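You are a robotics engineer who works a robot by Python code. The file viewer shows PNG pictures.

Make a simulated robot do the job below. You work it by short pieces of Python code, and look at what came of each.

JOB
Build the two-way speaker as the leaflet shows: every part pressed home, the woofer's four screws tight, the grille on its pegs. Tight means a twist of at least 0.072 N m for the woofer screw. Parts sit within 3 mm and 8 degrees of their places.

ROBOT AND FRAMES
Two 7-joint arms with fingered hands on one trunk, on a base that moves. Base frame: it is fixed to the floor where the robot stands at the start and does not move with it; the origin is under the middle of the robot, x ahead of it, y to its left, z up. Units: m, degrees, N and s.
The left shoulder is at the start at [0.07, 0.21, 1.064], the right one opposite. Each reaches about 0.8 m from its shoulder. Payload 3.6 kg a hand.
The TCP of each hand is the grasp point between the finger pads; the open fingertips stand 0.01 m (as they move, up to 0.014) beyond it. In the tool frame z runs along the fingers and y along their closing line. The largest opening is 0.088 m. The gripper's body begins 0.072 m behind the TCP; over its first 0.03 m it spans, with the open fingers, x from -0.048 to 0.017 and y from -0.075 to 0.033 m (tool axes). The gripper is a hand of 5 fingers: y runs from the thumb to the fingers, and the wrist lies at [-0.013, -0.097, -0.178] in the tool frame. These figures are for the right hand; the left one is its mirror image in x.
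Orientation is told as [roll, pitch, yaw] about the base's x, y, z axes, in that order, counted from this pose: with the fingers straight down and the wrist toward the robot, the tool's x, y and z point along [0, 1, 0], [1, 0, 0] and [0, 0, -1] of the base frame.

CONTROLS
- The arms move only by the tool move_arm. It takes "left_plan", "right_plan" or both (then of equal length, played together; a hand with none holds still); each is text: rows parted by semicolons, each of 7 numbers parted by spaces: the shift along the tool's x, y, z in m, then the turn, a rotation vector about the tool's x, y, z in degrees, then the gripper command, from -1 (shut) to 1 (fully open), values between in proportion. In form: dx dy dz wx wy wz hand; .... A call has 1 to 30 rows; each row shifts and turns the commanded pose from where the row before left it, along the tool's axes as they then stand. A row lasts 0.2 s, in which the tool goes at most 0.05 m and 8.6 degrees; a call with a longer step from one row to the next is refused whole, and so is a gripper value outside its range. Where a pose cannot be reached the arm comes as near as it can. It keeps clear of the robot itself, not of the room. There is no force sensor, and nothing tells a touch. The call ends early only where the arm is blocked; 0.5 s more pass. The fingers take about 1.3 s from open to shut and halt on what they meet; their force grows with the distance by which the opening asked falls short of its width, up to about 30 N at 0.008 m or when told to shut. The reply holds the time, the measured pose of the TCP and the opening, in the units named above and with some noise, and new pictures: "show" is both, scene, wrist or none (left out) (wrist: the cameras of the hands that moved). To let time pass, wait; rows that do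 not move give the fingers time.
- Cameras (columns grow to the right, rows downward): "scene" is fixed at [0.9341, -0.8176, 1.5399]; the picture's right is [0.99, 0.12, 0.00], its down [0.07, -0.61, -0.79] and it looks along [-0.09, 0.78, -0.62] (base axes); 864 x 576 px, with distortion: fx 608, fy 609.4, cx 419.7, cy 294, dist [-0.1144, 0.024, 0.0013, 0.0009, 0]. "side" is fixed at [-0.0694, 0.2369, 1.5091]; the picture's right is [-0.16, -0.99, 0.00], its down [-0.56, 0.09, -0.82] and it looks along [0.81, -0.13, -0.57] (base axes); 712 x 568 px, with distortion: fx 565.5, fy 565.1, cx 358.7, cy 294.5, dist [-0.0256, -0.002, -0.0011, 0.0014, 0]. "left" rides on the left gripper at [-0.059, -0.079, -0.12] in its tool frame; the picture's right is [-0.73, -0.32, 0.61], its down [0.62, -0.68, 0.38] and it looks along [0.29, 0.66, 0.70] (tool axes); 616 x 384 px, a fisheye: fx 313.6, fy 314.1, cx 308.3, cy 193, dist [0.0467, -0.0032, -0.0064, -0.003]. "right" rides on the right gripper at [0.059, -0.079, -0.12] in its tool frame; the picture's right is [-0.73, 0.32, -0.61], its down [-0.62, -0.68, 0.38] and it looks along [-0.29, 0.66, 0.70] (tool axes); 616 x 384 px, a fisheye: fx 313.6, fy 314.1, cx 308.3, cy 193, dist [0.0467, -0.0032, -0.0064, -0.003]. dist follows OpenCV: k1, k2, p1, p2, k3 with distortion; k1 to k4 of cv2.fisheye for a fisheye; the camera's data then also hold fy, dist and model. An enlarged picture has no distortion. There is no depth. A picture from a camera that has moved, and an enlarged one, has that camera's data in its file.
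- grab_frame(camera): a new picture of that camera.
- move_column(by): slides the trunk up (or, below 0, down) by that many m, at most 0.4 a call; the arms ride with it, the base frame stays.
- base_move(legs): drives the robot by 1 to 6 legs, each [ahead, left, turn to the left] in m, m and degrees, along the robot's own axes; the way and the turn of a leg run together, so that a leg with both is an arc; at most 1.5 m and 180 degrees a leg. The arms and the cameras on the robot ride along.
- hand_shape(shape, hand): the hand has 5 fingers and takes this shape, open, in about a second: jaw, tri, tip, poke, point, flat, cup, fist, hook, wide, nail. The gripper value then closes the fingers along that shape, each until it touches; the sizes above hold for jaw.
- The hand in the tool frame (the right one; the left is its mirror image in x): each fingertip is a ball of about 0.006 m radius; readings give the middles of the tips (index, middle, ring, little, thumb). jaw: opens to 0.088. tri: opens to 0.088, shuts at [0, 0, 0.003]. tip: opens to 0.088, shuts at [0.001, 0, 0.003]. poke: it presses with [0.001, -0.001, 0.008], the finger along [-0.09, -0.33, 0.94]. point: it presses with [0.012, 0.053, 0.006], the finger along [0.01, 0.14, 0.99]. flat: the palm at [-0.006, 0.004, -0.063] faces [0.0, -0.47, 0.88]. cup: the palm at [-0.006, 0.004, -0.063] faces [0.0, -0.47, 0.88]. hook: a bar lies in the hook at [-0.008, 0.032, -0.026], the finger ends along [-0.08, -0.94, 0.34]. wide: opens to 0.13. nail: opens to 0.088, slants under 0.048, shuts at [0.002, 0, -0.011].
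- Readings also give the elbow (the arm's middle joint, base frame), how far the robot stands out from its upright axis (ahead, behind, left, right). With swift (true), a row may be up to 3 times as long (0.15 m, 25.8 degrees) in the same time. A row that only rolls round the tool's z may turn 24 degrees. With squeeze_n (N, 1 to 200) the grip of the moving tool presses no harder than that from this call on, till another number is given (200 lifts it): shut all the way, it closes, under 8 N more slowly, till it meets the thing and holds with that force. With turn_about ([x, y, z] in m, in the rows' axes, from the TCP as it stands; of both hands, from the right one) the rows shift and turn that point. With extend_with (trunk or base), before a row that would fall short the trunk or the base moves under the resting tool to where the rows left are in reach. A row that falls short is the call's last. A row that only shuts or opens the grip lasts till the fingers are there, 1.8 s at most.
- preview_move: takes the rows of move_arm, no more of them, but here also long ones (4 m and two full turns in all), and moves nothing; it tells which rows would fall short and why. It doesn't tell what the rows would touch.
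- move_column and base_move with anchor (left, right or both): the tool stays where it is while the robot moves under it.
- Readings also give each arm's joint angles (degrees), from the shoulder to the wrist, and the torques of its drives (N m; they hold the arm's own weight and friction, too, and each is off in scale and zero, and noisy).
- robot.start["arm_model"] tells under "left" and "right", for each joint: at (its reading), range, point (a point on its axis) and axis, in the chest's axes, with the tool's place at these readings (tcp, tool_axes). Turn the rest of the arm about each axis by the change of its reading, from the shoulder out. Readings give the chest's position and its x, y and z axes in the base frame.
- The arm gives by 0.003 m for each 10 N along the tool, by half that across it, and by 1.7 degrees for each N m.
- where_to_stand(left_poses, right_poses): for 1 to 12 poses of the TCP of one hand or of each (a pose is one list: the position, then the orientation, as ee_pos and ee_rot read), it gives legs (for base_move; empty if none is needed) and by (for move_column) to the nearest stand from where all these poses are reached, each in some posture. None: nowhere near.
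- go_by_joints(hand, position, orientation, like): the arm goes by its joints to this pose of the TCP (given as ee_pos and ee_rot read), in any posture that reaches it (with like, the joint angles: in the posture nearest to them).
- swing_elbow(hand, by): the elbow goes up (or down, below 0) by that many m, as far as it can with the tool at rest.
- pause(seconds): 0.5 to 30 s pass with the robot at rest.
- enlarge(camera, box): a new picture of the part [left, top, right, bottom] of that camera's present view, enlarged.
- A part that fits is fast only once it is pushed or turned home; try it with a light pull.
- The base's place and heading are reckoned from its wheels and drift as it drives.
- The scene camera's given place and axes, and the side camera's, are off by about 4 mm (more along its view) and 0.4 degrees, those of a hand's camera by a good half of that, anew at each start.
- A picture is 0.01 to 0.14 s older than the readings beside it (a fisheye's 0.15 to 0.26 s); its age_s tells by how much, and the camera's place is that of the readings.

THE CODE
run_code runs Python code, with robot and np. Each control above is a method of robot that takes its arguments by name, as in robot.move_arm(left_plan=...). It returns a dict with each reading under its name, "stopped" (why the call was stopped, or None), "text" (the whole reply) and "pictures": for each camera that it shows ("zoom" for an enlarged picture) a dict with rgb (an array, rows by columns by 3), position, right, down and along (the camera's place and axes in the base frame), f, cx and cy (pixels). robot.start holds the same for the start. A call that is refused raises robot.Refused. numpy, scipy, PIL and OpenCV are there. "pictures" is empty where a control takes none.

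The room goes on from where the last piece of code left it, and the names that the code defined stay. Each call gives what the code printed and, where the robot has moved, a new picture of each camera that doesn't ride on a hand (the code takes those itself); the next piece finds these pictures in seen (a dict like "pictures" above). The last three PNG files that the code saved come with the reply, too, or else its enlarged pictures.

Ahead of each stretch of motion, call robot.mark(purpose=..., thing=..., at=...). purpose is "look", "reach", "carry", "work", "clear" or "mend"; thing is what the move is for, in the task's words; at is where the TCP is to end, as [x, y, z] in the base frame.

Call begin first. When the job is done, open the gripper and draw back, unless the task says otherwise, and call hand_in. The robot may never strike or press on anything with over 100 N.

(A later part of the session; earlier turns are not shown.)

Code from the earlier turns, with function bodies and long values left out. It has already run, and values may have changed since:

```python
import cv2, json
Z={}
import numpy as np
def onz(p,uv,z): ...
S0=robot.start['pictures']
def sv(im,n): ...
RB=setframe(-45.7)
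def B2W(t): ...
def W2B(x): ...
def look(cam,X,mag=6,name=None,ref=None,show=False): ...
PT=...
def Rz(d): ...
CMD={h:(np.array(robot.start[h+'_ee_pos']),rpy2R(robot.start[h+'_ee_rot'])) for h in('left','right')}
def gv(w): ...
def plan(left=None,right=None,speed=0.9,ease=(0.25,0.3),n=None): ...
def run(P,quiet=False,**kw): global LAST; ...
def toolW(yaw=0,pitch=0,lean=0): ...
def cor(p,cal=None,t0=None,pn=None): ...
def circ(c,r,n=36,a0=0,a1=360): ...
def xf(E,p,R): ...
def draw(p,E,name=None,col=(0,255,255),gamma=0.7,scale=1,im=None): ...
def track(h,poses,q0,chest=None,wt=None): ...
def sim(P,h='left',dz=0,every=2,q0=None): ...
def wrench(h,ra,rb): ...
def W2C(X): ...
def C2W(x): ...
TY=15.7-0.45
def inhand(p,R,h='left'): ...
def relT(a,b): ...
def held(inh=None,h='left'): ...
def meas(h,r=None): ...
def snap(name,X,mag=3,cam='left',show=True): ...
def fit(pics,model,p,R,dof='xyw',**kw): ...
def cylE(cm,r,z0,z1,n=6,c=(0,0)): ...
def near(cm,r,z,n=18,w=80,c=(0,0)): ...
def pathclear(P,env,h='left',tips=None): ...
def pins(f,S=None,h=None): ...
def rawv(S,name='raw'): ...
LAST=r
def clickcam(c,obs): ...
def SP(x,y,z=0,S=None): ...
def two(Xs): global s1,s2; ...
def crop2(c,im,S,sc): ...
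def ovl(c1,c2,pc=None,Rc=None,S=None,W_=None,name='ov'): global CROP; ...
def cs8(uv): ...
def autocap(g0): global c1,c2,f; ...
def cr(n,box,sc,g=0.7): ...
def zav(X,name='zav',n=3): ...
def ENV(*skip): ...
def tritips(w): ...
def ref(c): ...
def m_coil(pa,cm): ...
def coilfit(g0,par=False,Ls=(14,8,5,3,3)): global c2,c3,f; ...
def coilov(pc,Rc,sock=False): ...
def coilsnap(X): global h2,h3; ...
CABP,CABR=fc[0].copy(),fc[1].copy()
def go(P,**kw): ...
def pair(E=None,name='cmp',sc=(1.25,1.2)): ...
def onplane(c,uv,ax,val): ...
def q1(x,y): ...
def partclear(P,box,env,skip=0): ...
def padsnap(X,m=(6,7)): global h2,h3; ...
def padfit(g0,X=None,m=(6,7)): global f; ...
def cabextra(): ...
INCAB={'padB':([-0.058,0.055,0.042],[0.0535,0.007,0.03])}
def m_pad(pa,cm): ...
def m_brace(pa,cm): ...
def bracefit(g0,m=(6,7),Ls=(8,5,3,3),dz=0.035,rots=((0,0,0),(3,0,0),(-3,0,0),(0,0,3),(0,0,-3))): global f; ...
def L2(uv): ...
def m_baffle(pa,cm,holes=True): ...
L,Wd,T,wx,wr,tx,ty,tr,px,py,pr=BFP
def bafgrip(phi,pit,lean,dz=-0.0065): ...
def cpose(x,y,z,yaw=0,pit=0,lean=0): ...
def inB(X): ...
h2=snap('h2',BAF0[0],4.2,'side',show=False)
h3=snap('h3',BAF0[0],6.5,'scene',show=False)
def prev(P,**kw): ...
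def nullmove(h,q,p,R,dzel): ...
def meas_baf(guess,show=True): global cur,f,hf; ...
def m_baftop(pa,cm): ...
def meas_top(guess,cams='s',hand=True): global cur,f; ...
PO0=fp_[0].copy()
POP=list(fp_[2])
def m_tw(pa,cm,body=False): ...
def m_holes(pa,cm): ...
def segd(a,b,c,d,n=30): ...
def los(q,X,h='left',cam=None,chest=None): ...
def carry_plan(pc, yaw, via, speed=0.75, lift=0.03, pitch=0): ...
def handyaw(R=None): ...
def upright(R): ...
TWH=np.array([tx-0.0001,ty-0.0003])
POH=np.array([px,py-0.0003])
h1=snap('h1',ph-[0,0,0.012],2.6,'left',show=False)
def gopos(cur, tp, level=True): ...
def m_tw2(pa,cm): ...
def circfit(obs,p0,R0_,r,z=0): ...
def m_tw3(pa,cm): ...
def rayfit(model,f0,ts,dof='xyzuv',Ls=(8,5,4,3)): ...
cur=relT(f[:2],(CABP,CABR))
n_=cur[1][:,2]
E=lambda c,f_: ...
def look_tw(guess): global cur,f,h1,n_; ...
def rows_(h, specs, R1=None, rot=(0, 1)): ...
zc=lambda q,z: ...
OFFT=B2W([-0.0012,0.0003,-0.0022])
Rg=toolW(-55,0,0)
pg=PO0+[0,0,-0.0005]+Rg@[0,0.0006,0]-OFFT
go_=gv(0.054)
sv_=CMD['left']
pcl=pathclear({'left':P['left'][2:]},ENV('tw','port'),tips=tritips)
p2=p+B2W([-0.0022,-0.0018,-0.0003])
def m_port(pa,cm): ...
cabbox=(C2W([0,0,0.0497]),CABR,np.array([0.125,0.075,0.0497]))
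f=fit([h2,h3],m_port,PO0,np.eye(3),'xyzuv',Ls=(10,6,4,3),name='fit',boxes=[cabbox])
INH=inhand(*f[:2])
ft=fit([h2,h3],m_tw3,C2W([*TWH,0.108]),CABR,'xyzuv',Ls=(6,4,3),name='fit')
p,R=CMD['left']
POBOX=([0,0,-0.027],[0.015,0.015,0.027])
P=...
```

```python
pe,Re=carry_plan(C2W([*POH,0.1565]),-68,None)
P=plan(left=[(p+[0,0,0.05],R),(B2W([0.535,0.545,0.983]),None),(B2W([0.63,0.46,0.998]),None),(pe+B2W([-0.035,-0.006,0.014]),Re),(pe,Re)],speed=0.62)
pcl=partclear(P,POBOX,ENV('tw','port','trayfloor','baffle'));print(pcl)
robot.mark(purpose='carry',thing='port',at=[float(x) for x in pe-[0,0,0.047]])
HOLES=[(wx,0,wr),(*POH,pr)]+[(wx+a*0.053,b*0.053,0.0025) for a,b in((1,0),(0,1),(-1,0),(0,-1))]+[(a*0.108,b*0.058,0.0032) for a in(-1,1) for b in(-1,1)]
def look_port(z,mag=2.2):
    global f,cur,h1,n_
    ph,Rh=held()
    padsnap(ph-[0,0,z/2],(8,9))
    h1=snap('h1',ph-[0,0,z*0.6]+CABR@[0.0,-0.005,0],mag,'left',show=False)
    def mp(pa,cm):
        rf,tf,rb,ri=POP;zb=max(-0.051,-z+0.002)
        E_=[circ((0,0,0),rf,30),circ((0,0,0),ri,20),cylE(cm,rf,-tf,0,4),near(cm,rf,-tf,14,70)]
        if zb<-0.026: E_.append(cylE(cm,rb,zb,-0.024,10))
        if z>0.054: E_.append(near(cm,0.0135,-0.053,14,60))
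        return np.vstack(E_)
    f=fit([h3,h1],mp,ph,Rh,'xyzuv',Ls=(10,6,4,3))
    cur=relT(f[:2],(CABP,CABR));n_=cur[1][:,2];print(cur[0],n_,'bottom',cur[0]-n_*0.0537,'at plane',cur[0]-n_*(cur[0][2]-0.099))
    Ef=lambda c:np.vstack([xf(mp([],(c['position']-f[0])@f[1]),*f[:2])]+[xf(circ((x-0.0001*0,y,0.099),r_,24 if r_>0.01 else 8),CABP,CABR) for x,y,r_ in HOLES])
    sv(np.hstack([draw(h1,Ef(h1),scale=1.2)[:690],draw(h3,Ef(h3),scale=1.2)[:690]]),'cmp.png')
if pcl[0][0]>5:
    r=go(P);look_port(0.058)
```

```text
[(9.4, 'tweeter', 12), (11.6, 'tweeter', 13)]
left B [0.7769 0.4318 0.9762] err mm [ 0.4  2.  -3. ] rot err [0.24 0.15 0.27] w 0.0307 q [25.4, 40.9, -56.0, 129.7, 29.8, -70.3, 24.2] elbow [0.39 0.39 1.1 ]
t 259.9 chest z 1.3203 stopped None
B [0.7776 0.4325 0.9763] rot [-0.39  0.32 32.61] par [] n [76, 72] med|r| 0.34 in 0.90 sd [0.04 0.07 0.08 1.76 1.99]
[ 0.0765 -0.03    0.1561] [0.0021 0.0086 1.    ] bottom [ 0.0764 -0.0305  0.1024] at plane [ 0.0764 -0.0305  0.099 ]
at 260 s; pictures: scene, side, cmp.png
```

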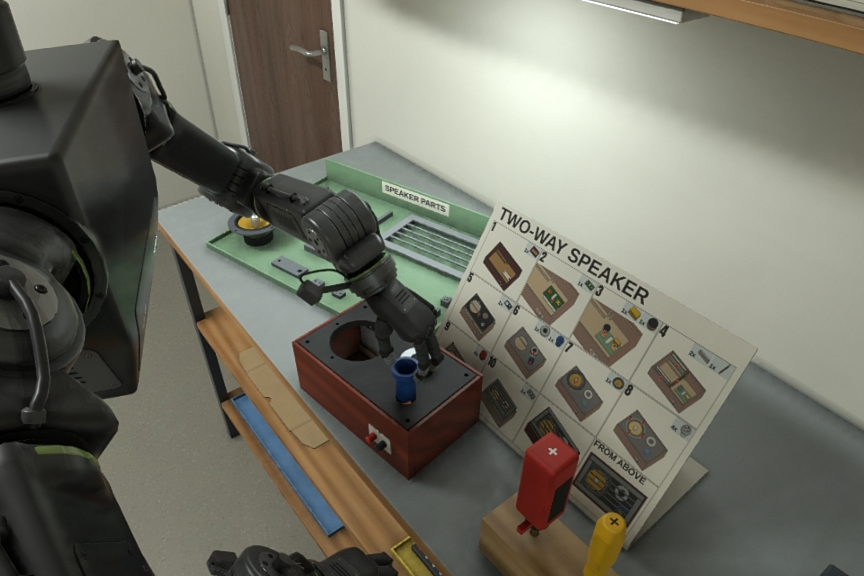

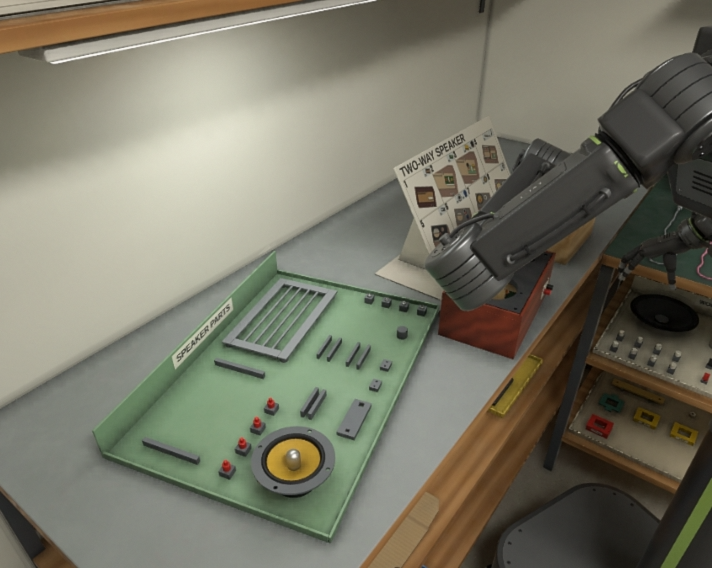

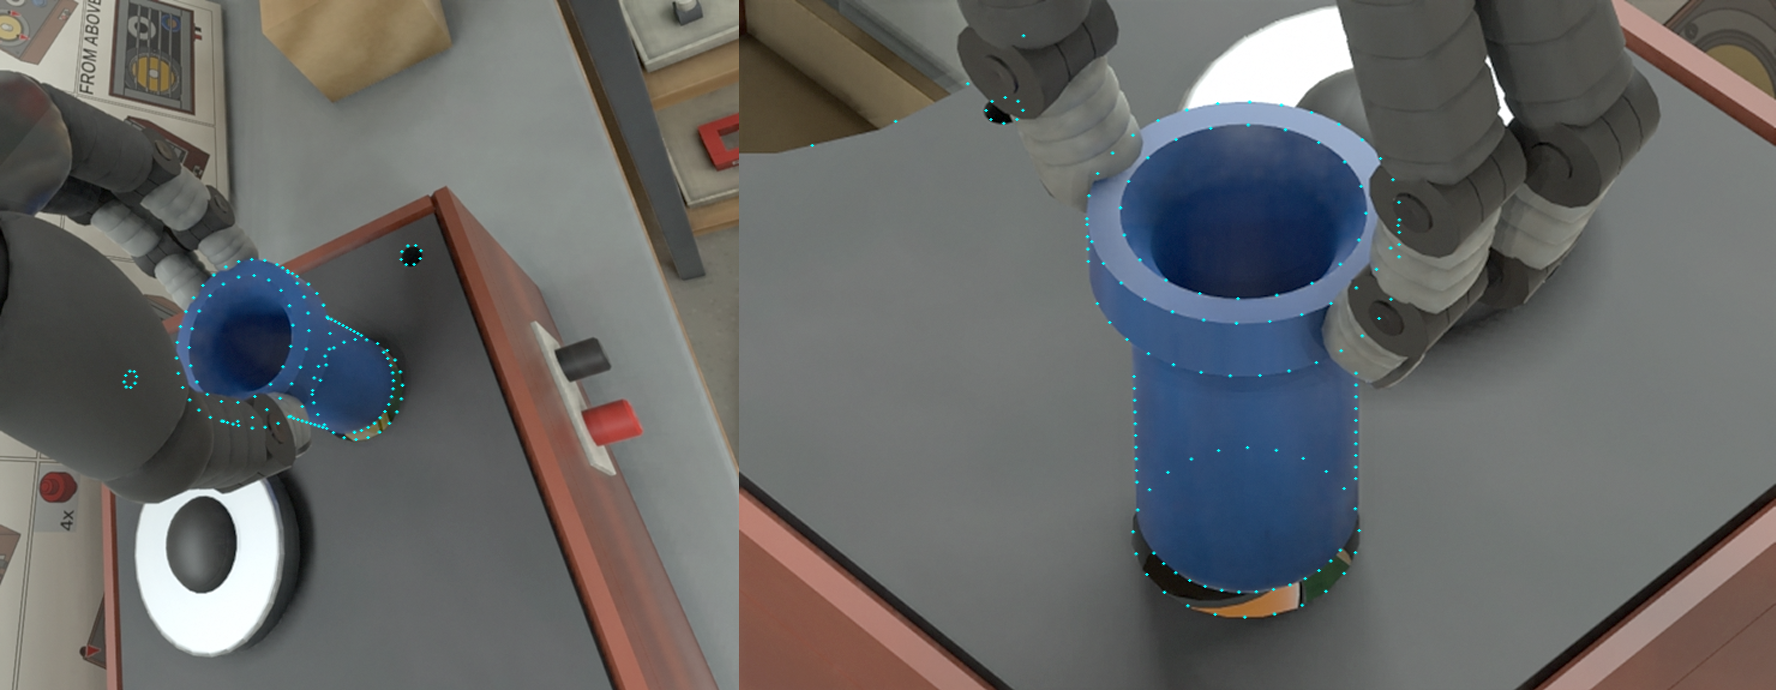

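```python
r0=LAST;p,R=CMD['left'];INH=inhand(*f[:2])
P=plan(left=[(p+CABR@[-0.0005,-0.0004,-0.003],R),(p+CABR@[-0.0006,-0.0005,-0.011],R)],n=6);r=go(P)
print(wrench('left',r0,LAST));look_port(0.046)
```

```text
left B [0.7764 0.431  0.9659] err mm [ 0.4  1.7 -2.3] rot err [0.23 0.12 0.29] w 0.0306 q [24.3, 41.0, -56.5, 128.4, 28.7, -68.5, 23.7] elbow [0.39 0.39 1.1 ]
t 261.5 chest z 1.3203 stopped None
(array([ 3.1988, -1.8062, -0.6195]), array([0.4711, 0.4988, 0.3145]))
B [0.7774 0.4316 0.9667] rot [-0.23  0.05 32.62] par [] n [60, 52] med|r| 0.43 in 0.68 sd [0.06 0.1  0.11 2.75 2.08]
[ 0.0763 -0.0309  0.1465] [-0.001   0.0041  1.    ] bottom [ 0.0763 -0.0311  0.0928] at plane [ 0.0763 -0.0311  0.099 ]
at 261 s; pictures: scene, side, cmp.png
```

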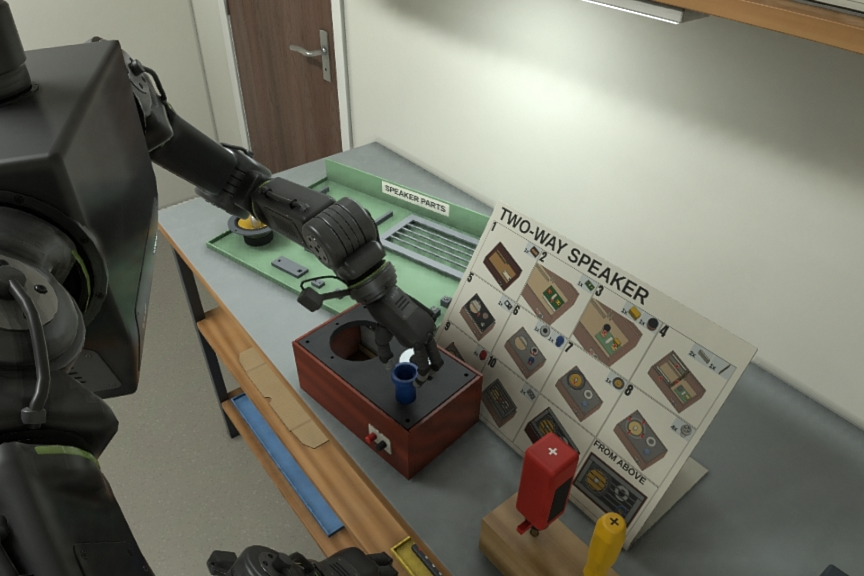

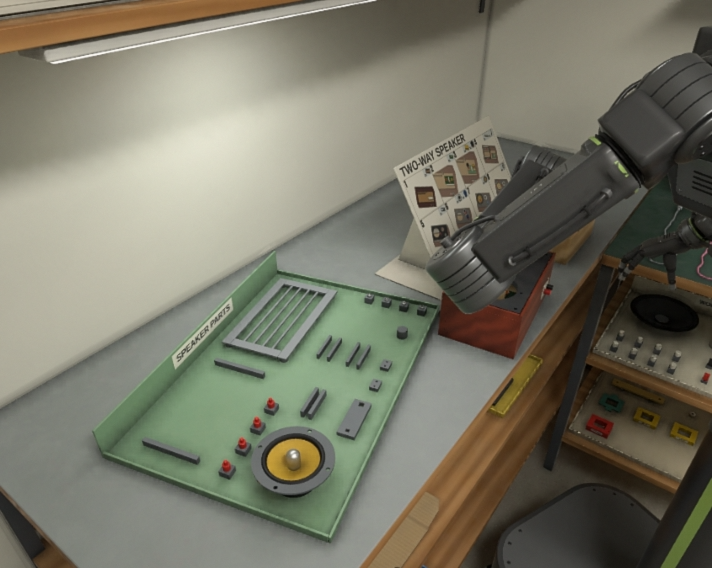

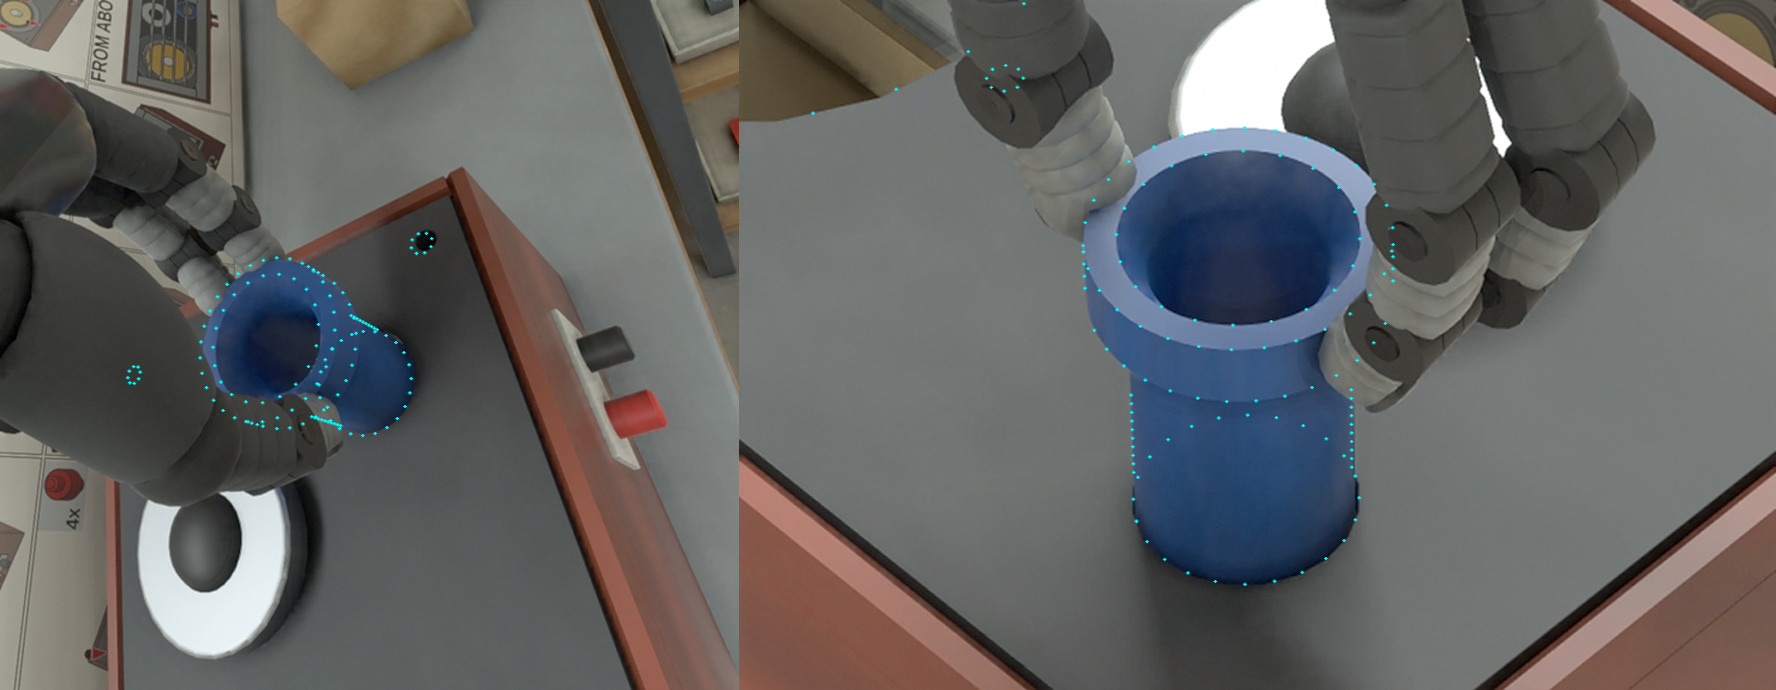

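```python
p,R=CMD['left']
P=plan(left=[(p+CABR@[0.0,0.0004,-0.037],R)],n=8);r=go(P)
print(wrench('left',r0,LAST),LAST['left_fingertips']);look_port(0.011,2.8)
```

```text
left B [0.7758 0.4319 0.9303] err mm [-0.1  2.3 -0.9] rot err [0.23 0.06 0.28] w 0.0303 q [21.3, 40.5, -58.0, 123.5, 25.5, -62.7, 22.4] elbow [0.39 0.37 1.09]
t 263.3 chest z 1.3215 stopped None
(array([-2.5624, -2.0656, -1.499 ]), array([ 0.5611, -0.1411,  0.2946])) [[-0.0072, 0.0218, 0.0034], [0.0065, 0.0205, 0.0029], [0.021, -0.004, -0.0546], [0.0302, -0.0043, -0.0586], [0.0013, -0.0218, 0.0027]]
B [0.7766 0.4327 0.9299] rot [-0.68  0.62 32.61] par [] n [44, 47] med|r| 0.60 in 0.70 sd [0.06 0.09 0.1  3.53 7.02]
[ 0.0756 -0.0296  0.1097] [0.0046 0.0153 0.9999] bottom [ 0.0754 -0.0305  0.056 ] at plane [ 0.0756 -0.0298  0.099 ]
at 263 s; pictures: scene, side, cmp.png
```

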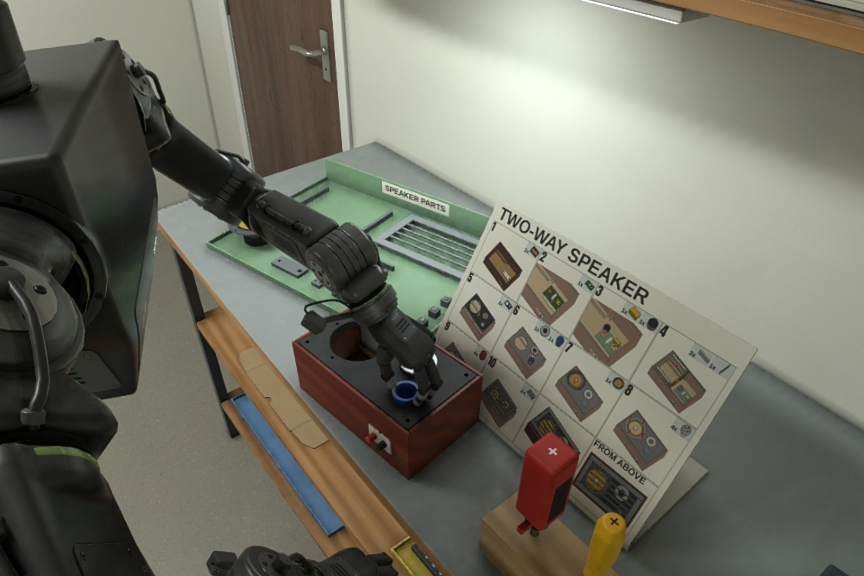

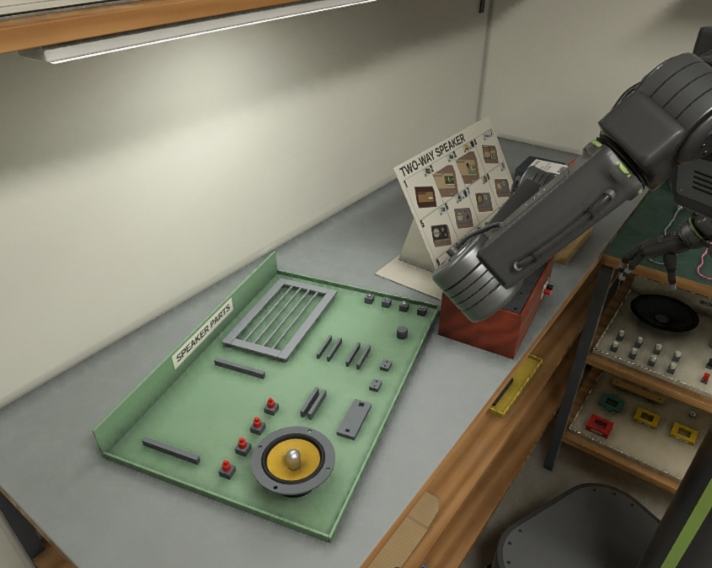

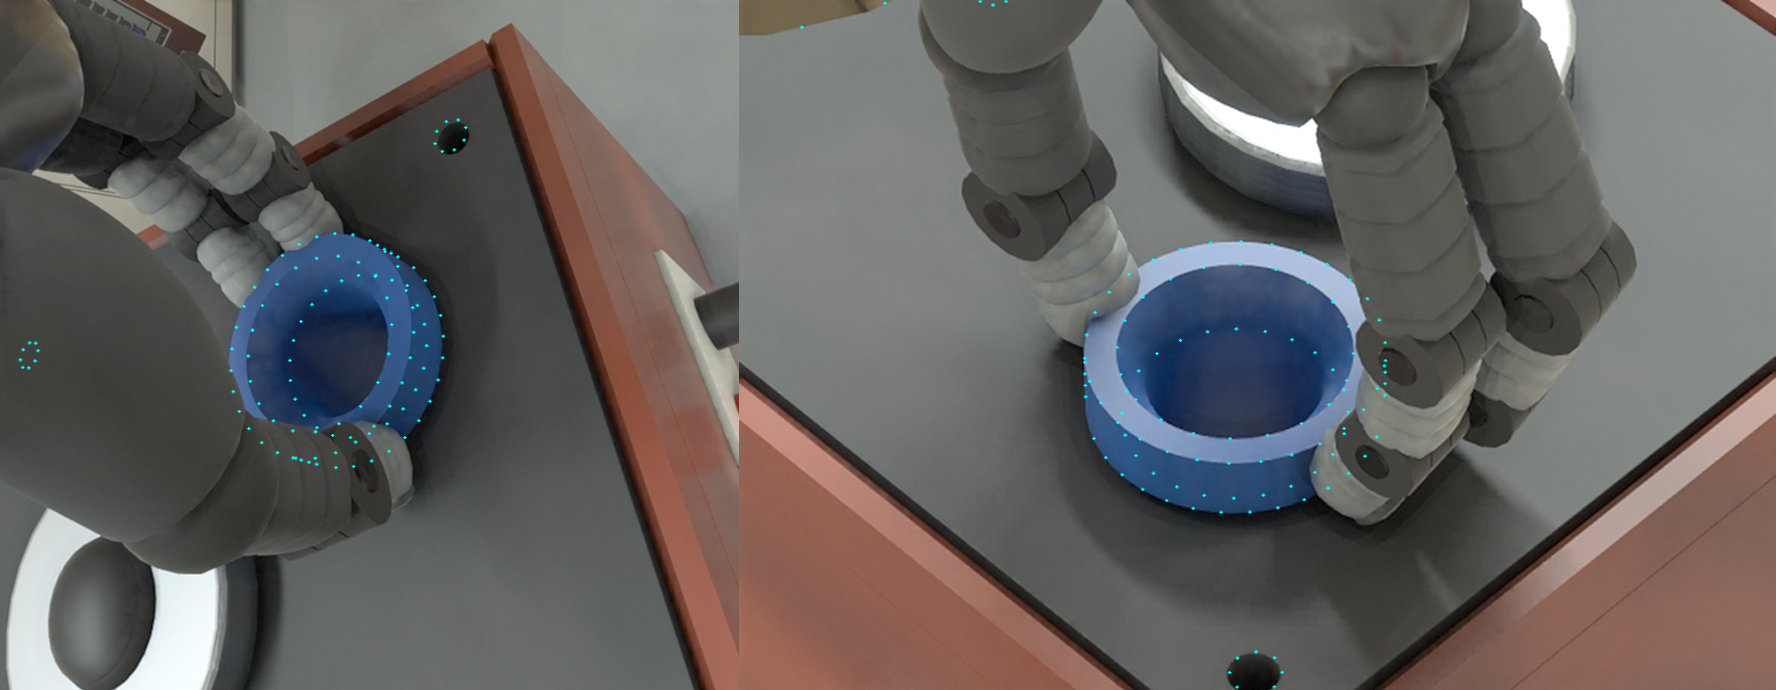

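```python
robot.mark(purpose='work',thing='press the port home',at=[float(x) for x in C2W([*POH,0.118])])
p,R=CMD['left']
pc=C2W([POH[0],POH[1],0.125])-B2W([0.0004,0.002,0])+R@[0,-0.0004,0]
P=rows_('left',[(zc(p,0.1115),0.046),(zc(p,0.114),0.046),(zc(p,0.121),0.046),(zc((p+pc)/2,0.128),0.042),(zc(pc,0.131),0.032),(zc(pc,0.131),0.022),(zc(pc,0.130),0.0215),(zc(pc,0.128),0.0215)])
r=run(P,squeeze_n=200);r0=LAST;print(LAST['left_fingertips'],W2C(meas('left')[0]))
p,R=CMD['left']
P=plan(left=[(zc(p,0.1105),R)],n=6);r=go(P)
print(wrench('left',r0,LAST),LAST['left_fingertips'],W2C(meas('left')[0]))
INH=inhand(C2W([*POH,0.108]),CABR);look_port(0.009,2.8)
```

```text
left B [0.7772 0.4324 0.9468] err mm [ 0.9  2.4 -1.4] rot err [0.27 0.13 0.31] w 0.0212 q [22.5, 40.7, -57.2, 125.6, 26.9, -65.3, 22.8] elbow [0.39 0.38 1.1 ]
t 266.9 chest z 1.3223 stopped None
[[-0.0075, 0.0174, 0.003], [0.0069, 0.0174, 0.0031], [0.0212, -0.0056, -0.0462], [0.0315, -0.0077, -0.0527], [-0.0005, -0.0174, 0.0023]] [ 0.0762 -0.0301  0.1266]
left B [0.7779 0.4327 0.9384] err mm [1.6 2.7 7.7] rot err [ 0.42 -0.92  0.39] w 0.0212 q [21.5, 40.6, -57.2, 124.2, 25.9, -62.7, 22.5] elbow [0.39 0.38 1.1 ]
t 268.7 chest z 1.3214 stopped None
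(array([ -1.1631,  -2.5848, -21.524 ]), array([-0.0699,  0.4524, -0.0976])) [[-0.008, 0.015, 0.0027], [0.0063, 0.0159, 0.0023], [0.0212, -0.0056, -0.0462], [0.0315, -0.0077, -0.0527], [0.0003, -0.0178, 0.0031]] [ 0.0769 -0.0298  0.1182]
B [0.7776 0.4318 0.9289] rot [0.23 0.32 7.31] par [] n [43, 36] med|r| 0.40 in 0.72 sd [0.06 0.1  0.12 3.58 7.88]
[ 0.0764 -0.0307  0.1087] [ 0.0056 -0.004   1.    ] bottom [ 0.0761 -0.0304  0.055 ] at plane [ 0.0764 -0.0306  0.099 ]
at 269 s; pictures: scene, side, cmp.png
```

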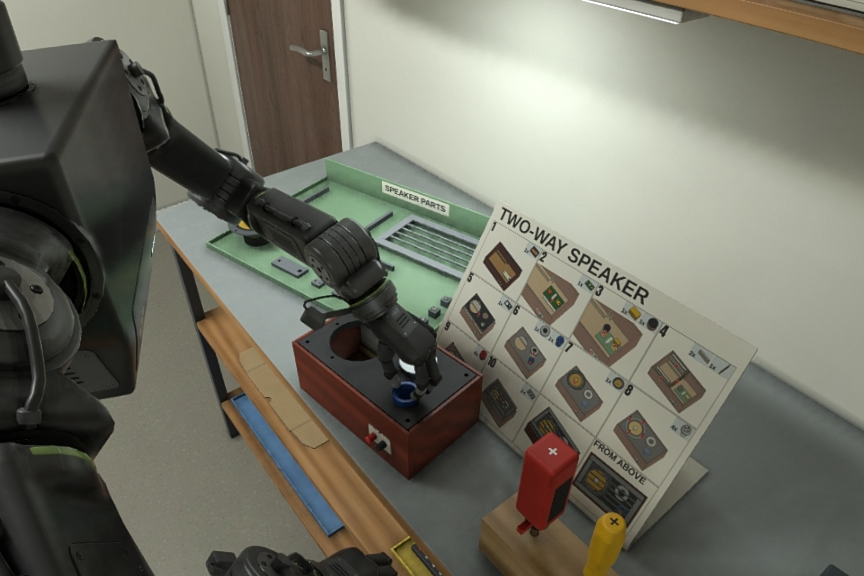

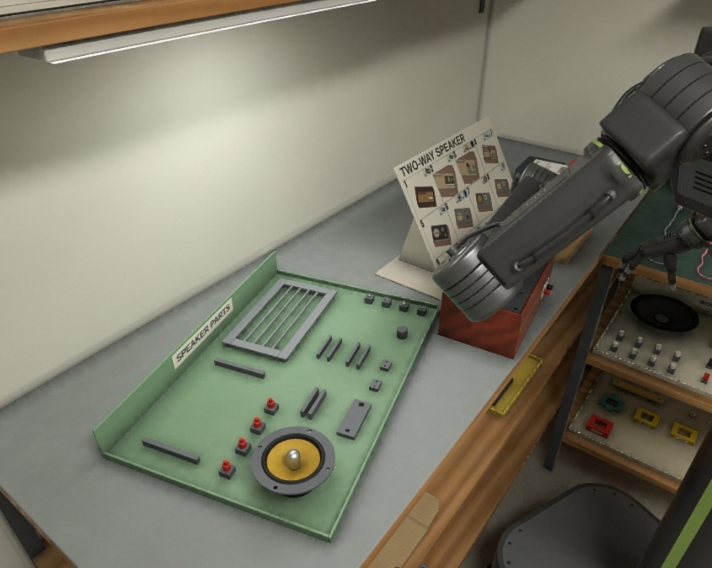

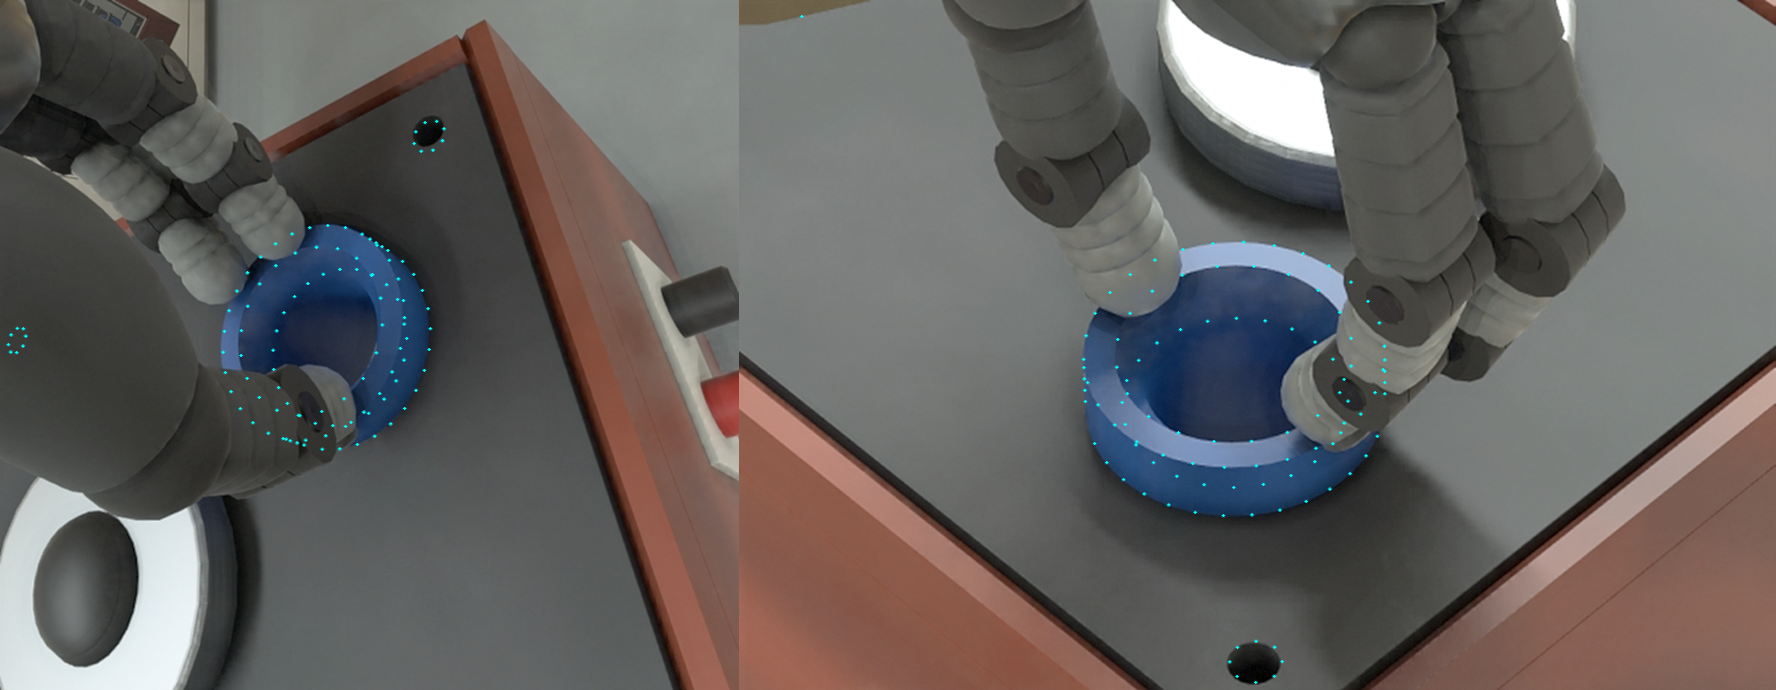

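```python
INCAB['portin']=((*POH,0.1035),(0.018,0.018,0.0045))
WC=(PT['wh1']+PT['wh2']+PT['wh3']+PT['wh4'])/4;print(W2B(WC))
padsnap(WC-[0,0,0.012],(5,8))
pair(None,'cmp')
for k in ('leaf2','leaf3'): pass
a=look('scene',onz(cor(dict(S0['scene'],cam='scene')),(610,410),0.9),5,'lf78');sv(cv2.resize(a['rgb'],None,fx=2,fy=2),'ov.png')
```

```text
[0.1435 0.5057 0.8715]
at 269 s; pictures: cmp.png, ov.png
```

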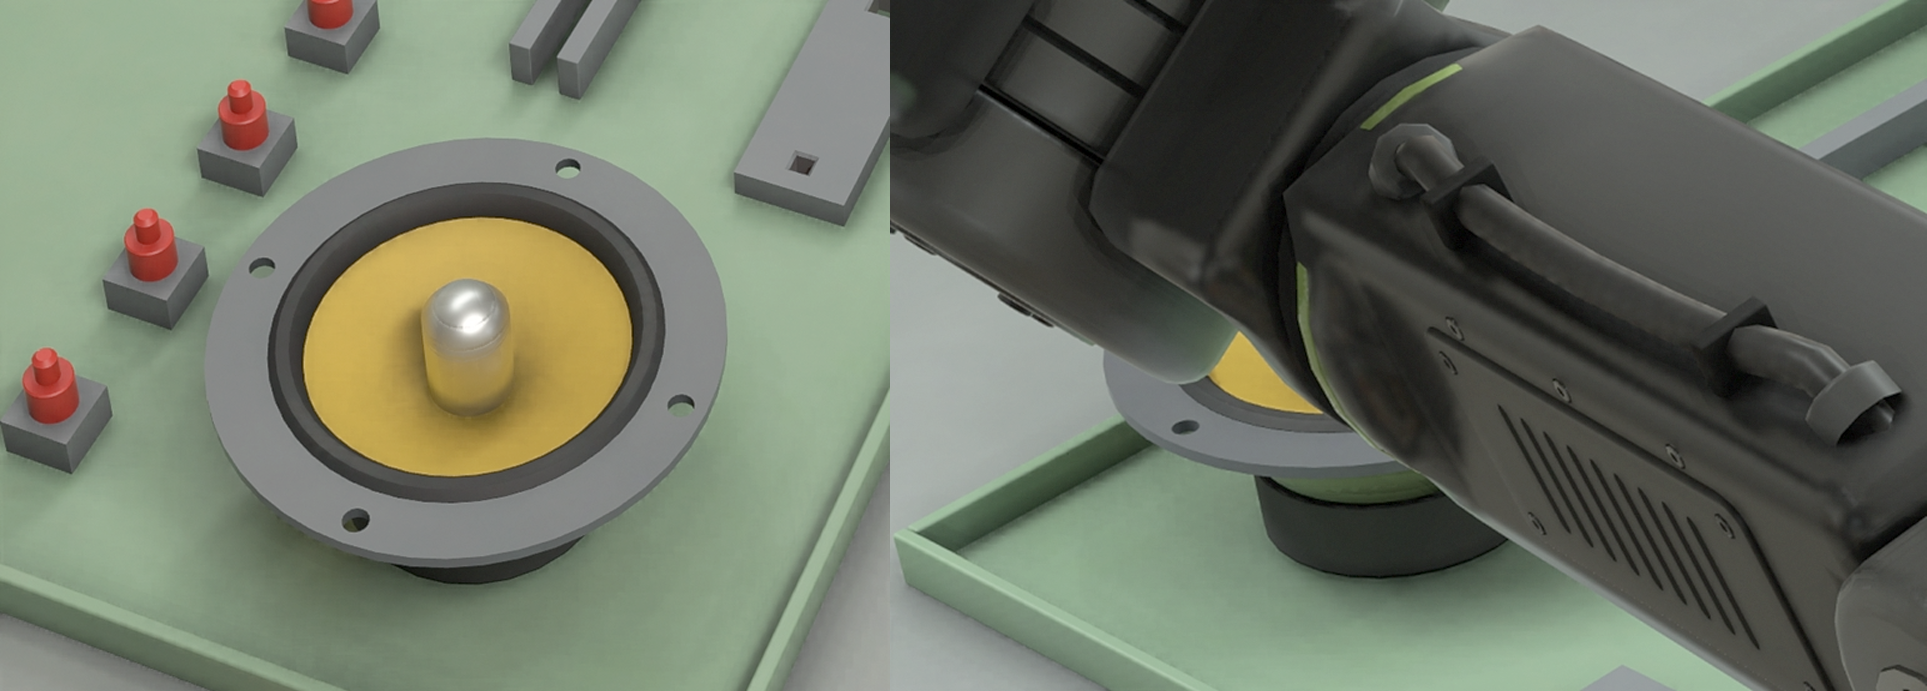

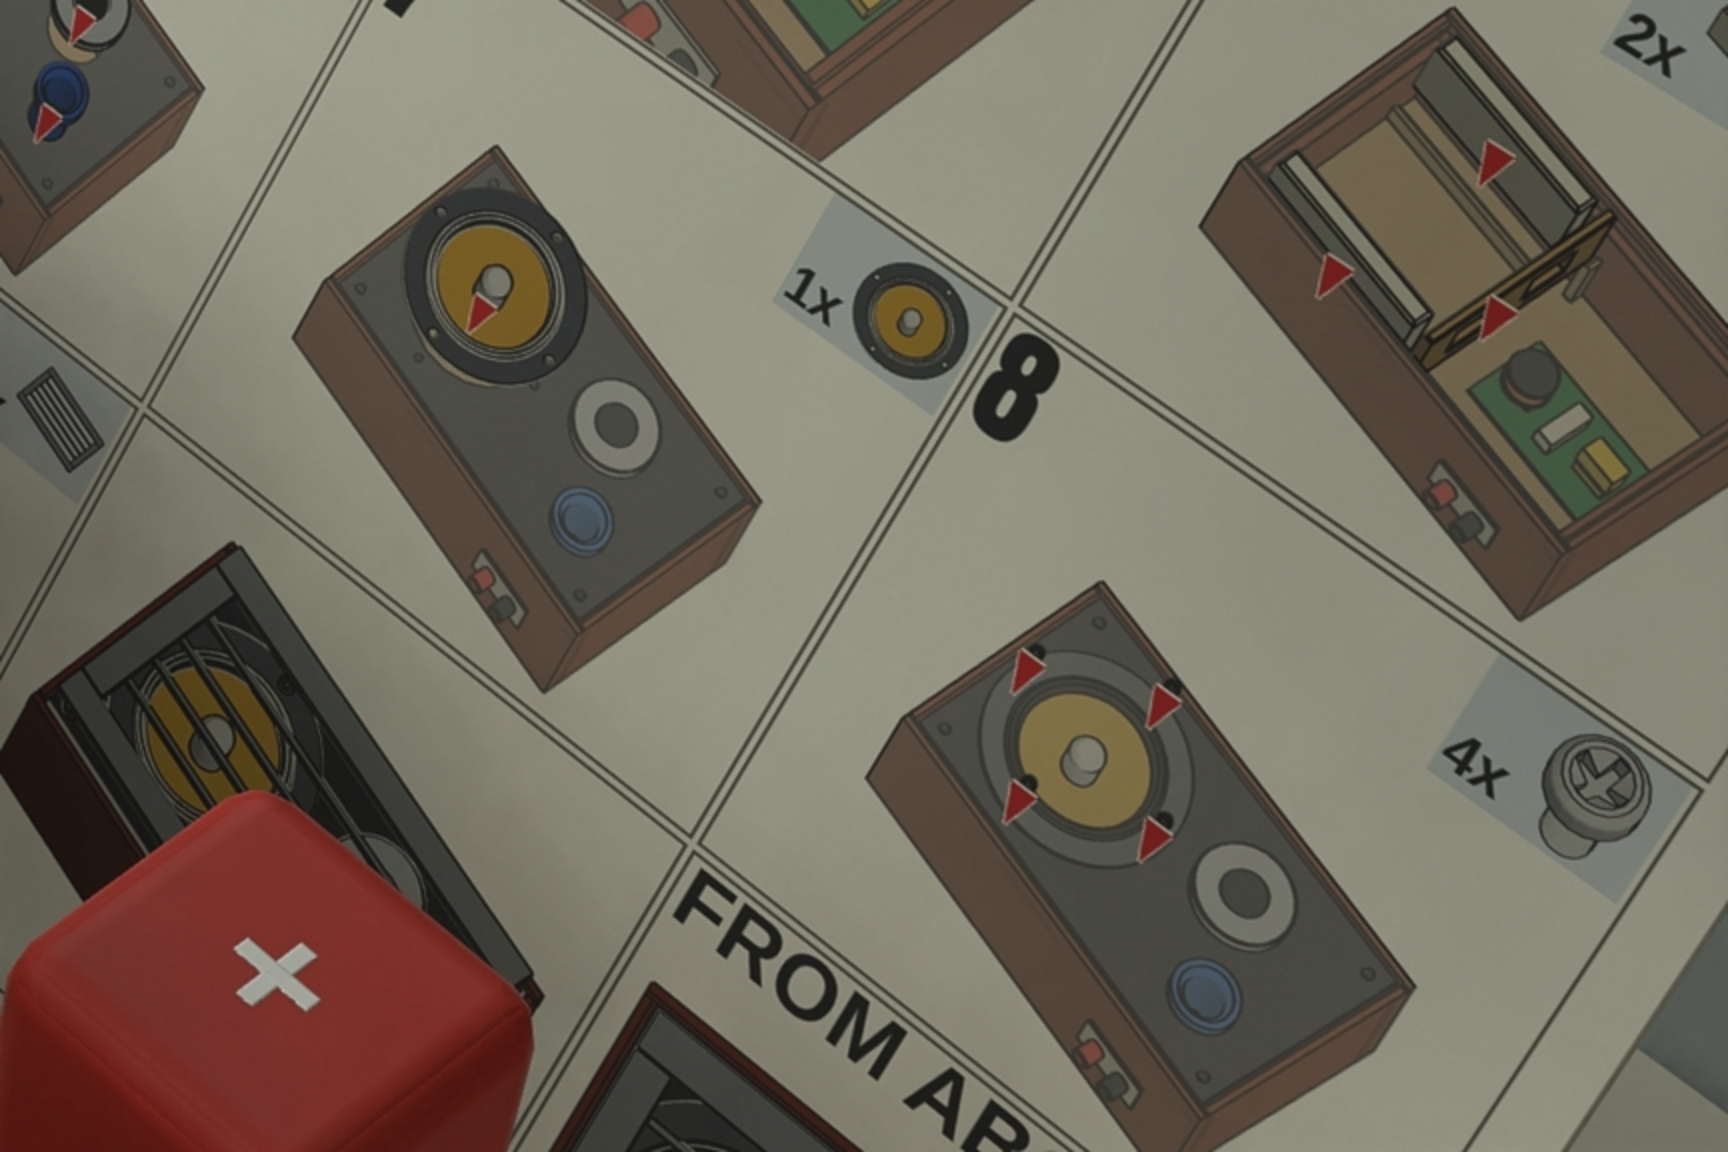

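```python
def m_woof(pa,cm,plug=True):
    ro,rh,rb,tf,rp,zp=pa if len(pa) else WOP
    a=np.degrees(np.arctan2(cm[1],cm[0]))
    E=[circ((0,0,0),ro,40,a+85,a+275),near(cm,ro,-tf,30,75)]+[circ((rb*x,rb*y,0),rh,10) for x,y in((1,0),(0,1),(-1,0),(0,-1))]
    if plug: E+=[cylE(cm,rp,0.0,zp-rp,6)]
    return np.vstack(E)
WOP=[0.060,0.003,0.053,0.003,0.0095,0.022]
old=cor(Z['t_woofer_scene'])
fw=fit([h2,old],m_woof,WC,RB@Rz(TY),'xyzw',par=WOP,Ls=(10,6,4,3),name='fit',prior=[0.02]*9+[1e-5])
WO0=fw[:2];WOP=list(fw[2])
# plug top by triangulation of the silhouette
```

```text
B [0.1433 0.5058 0.8714] rot [ 0.    0.   15.14] par [0.0589 0.0029 0.053  0.0031 0.0099 0.022 ] n [122, 120] med|r| 0.20 in 0.98 sd [0.05 0.04 0.06 1.31 0.06 0.05 0.07 0.14 0.09 0.01]
at 269 s; pictures: fit.png
```

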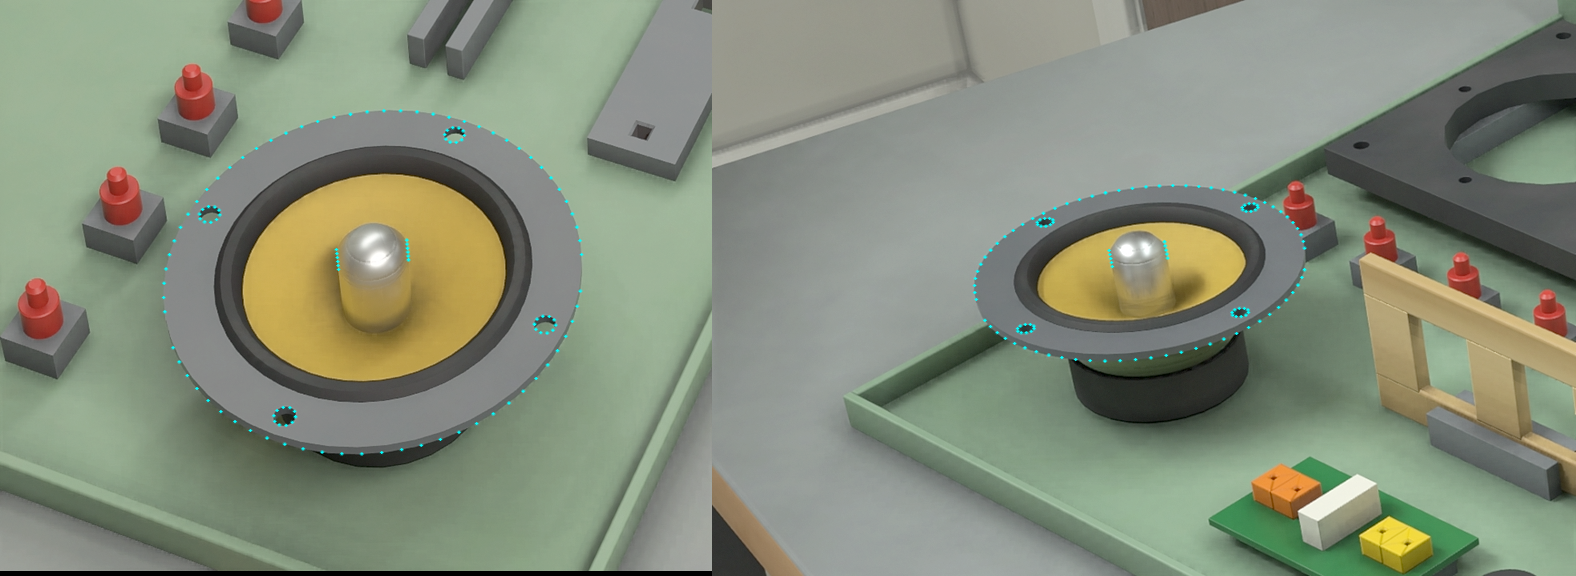

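```python
a=snap('wz',WC,12,'side',show=False)
def rings(c): 
    cm=(c['position']-WO0[0])@WO0[1]
    return xf(np.vstack([near(cm,0.0099,z,14,80) for z in(-0.015,-0.010,0,0.010)]+[circ((0,0,z),0.0003,4) for z in(0.015,0.02)]),*WO0)
im2=draw(old,rings(old),scale=4)[700:1450,1400:2100]
im1=draw(a,rings(a),scale=1.3)
H=min(im1.shape[0],im2.shape[0]);sv(np.hstack([im1[:H],im2[:H]]),'ov.png')
```

```text
at 269 s; pictures: ov.png
```

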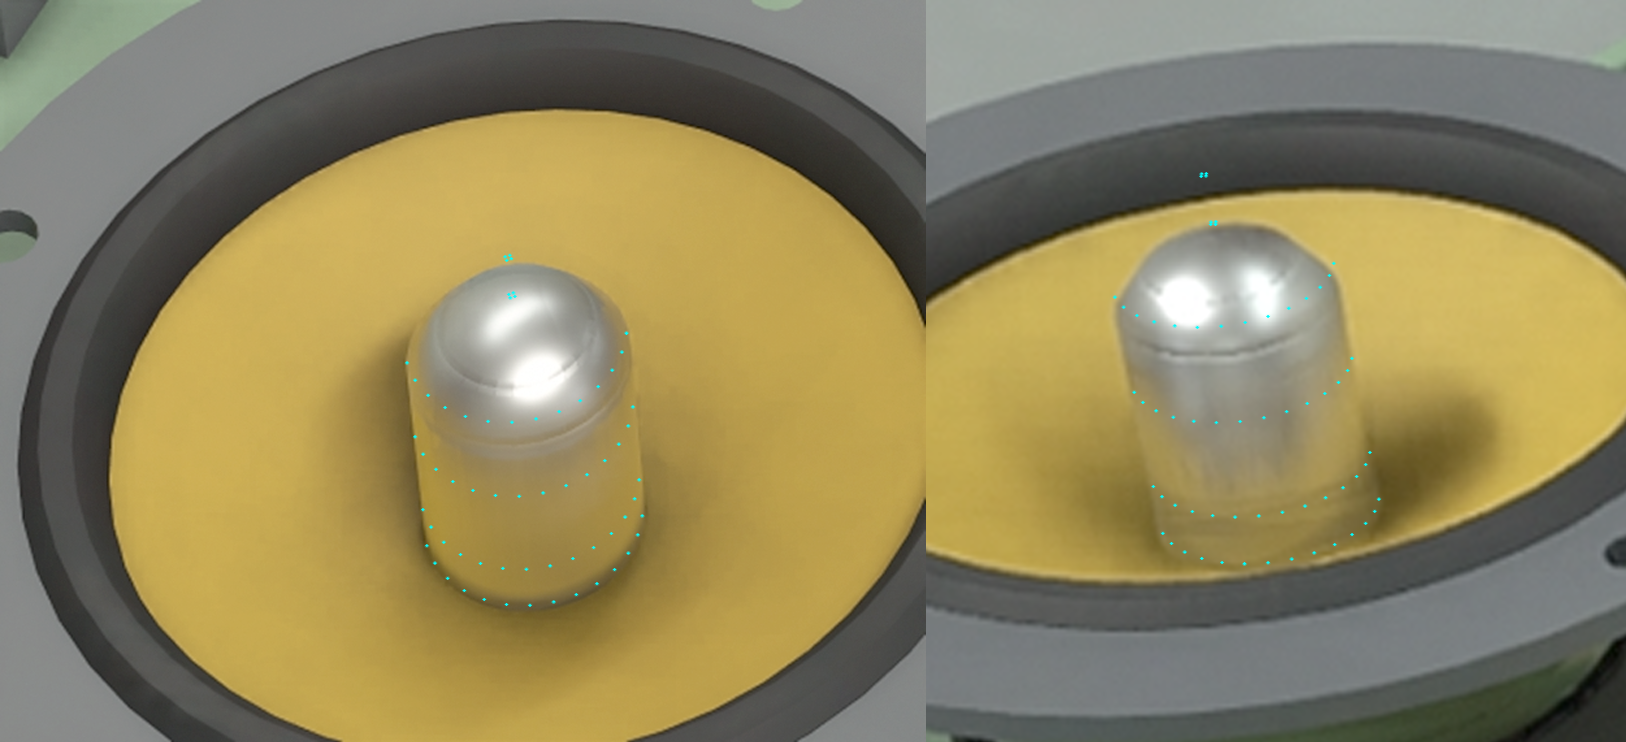

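```python
p,R=CMD['left'];dyaw=7.27-15.14
WH=np.array([wx-0.0001,-0.0002])
for ywp,k in((-50,0),(-40,0),(-30,0),(-15,0),(30,-1),(45,-1)):
    Rg=toolW(ywp,0,0);pg=WO0[0]+[0,0,0.004]
    P=plan(left=[(p+[0,0,0.04],R),(B2W([0.50,0.47,0.975]),None),(pg+B2W([0.03,0,0.06]),Rg),(pg+[0,0,0.025],Rg),(pg,Rg)],speed=0.8)
    o=track('left',P['left'],LAST['left_joint angles']);q1=o[-1][0]
    sv_=CMD['left'];CMD['left']=(pg,Rg);Re=toolW(ywp+dyaw+90*k,0,0);pe=C2W([*WH,0.102+0.004+0.02])
    P2=plan(left=[(pg+[0,0,0.05],Rg),(B2W([0.45,0.47,0.99]),None),(pe+B2W([-0.02,0,0.04]),Re),(pe,Re)],speed=0.7);CMD['left']=sv_
    o2=track('left',P2['left'],q1)
    print(ywp,len(o),np.round(q1),round(max(x[2] for x in o)*1000,1),'minq6',round(min(abs(x[0][5]) for x in o)),prev(P)[:40],'los',los(q1,WO0[0]),'|',len(o2),np.round(o2[-1][0]),round(max(x[2] for x in o2)*1000,1),'minq6',round(min(abs(x[0][5]) for x in o2)),los(o2[-1][0],C2W([*WH,0.1])))
```

```text
-50 23 [-28.  76. -28.  39.  -4.  60.  59.] 0.2 minq6 8 every row is in reach los 1 | 22 [-66. 147.   5. 135. 156.  41. -45.] 12.8 minq6 30 53
-40 23 [-35.  82. -35.  48.  18.  51.  56.] 0.2 minq6 8 every row is in reach los -3 | 22 [-66. 147.   6. 137. 164.  46. -44.] 18.8 minq6 32 56
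-30 23 [-36.  87. -43.  56.  38.  44.  51.] 0.2 minq6 8 every row is in reach los -5 | 22 [-66. 147.   4. 138. 164.  51. -36.] 28.1 minq6 34 53
-15 24 [-29.  92. -56.  66.  62.  36.  44.] 0.2 minq6 8 every row is in reach los -4 | 22 [-66. 147.   2. 140. 164.  55. -24.] 47.9 minq6 35 47
30 32 [-18.  97. -64.  86. 147.  23.  -2.] 0.2 minq6 5 every row is in reach los 19 | 36 [-66. 147.   4. 133. 146.  36. -46.] 52.5 minq6 23 51
45 35 [-66. 109. -29.  89. 163.  29.  14.] 0.2 minq6 10 every row is in reach los 29 | 36 [-66. 147.   5. 136. 160.  44. -45.] 76.3 minq6 29 55
at 269 s; pictures: scene, side
```

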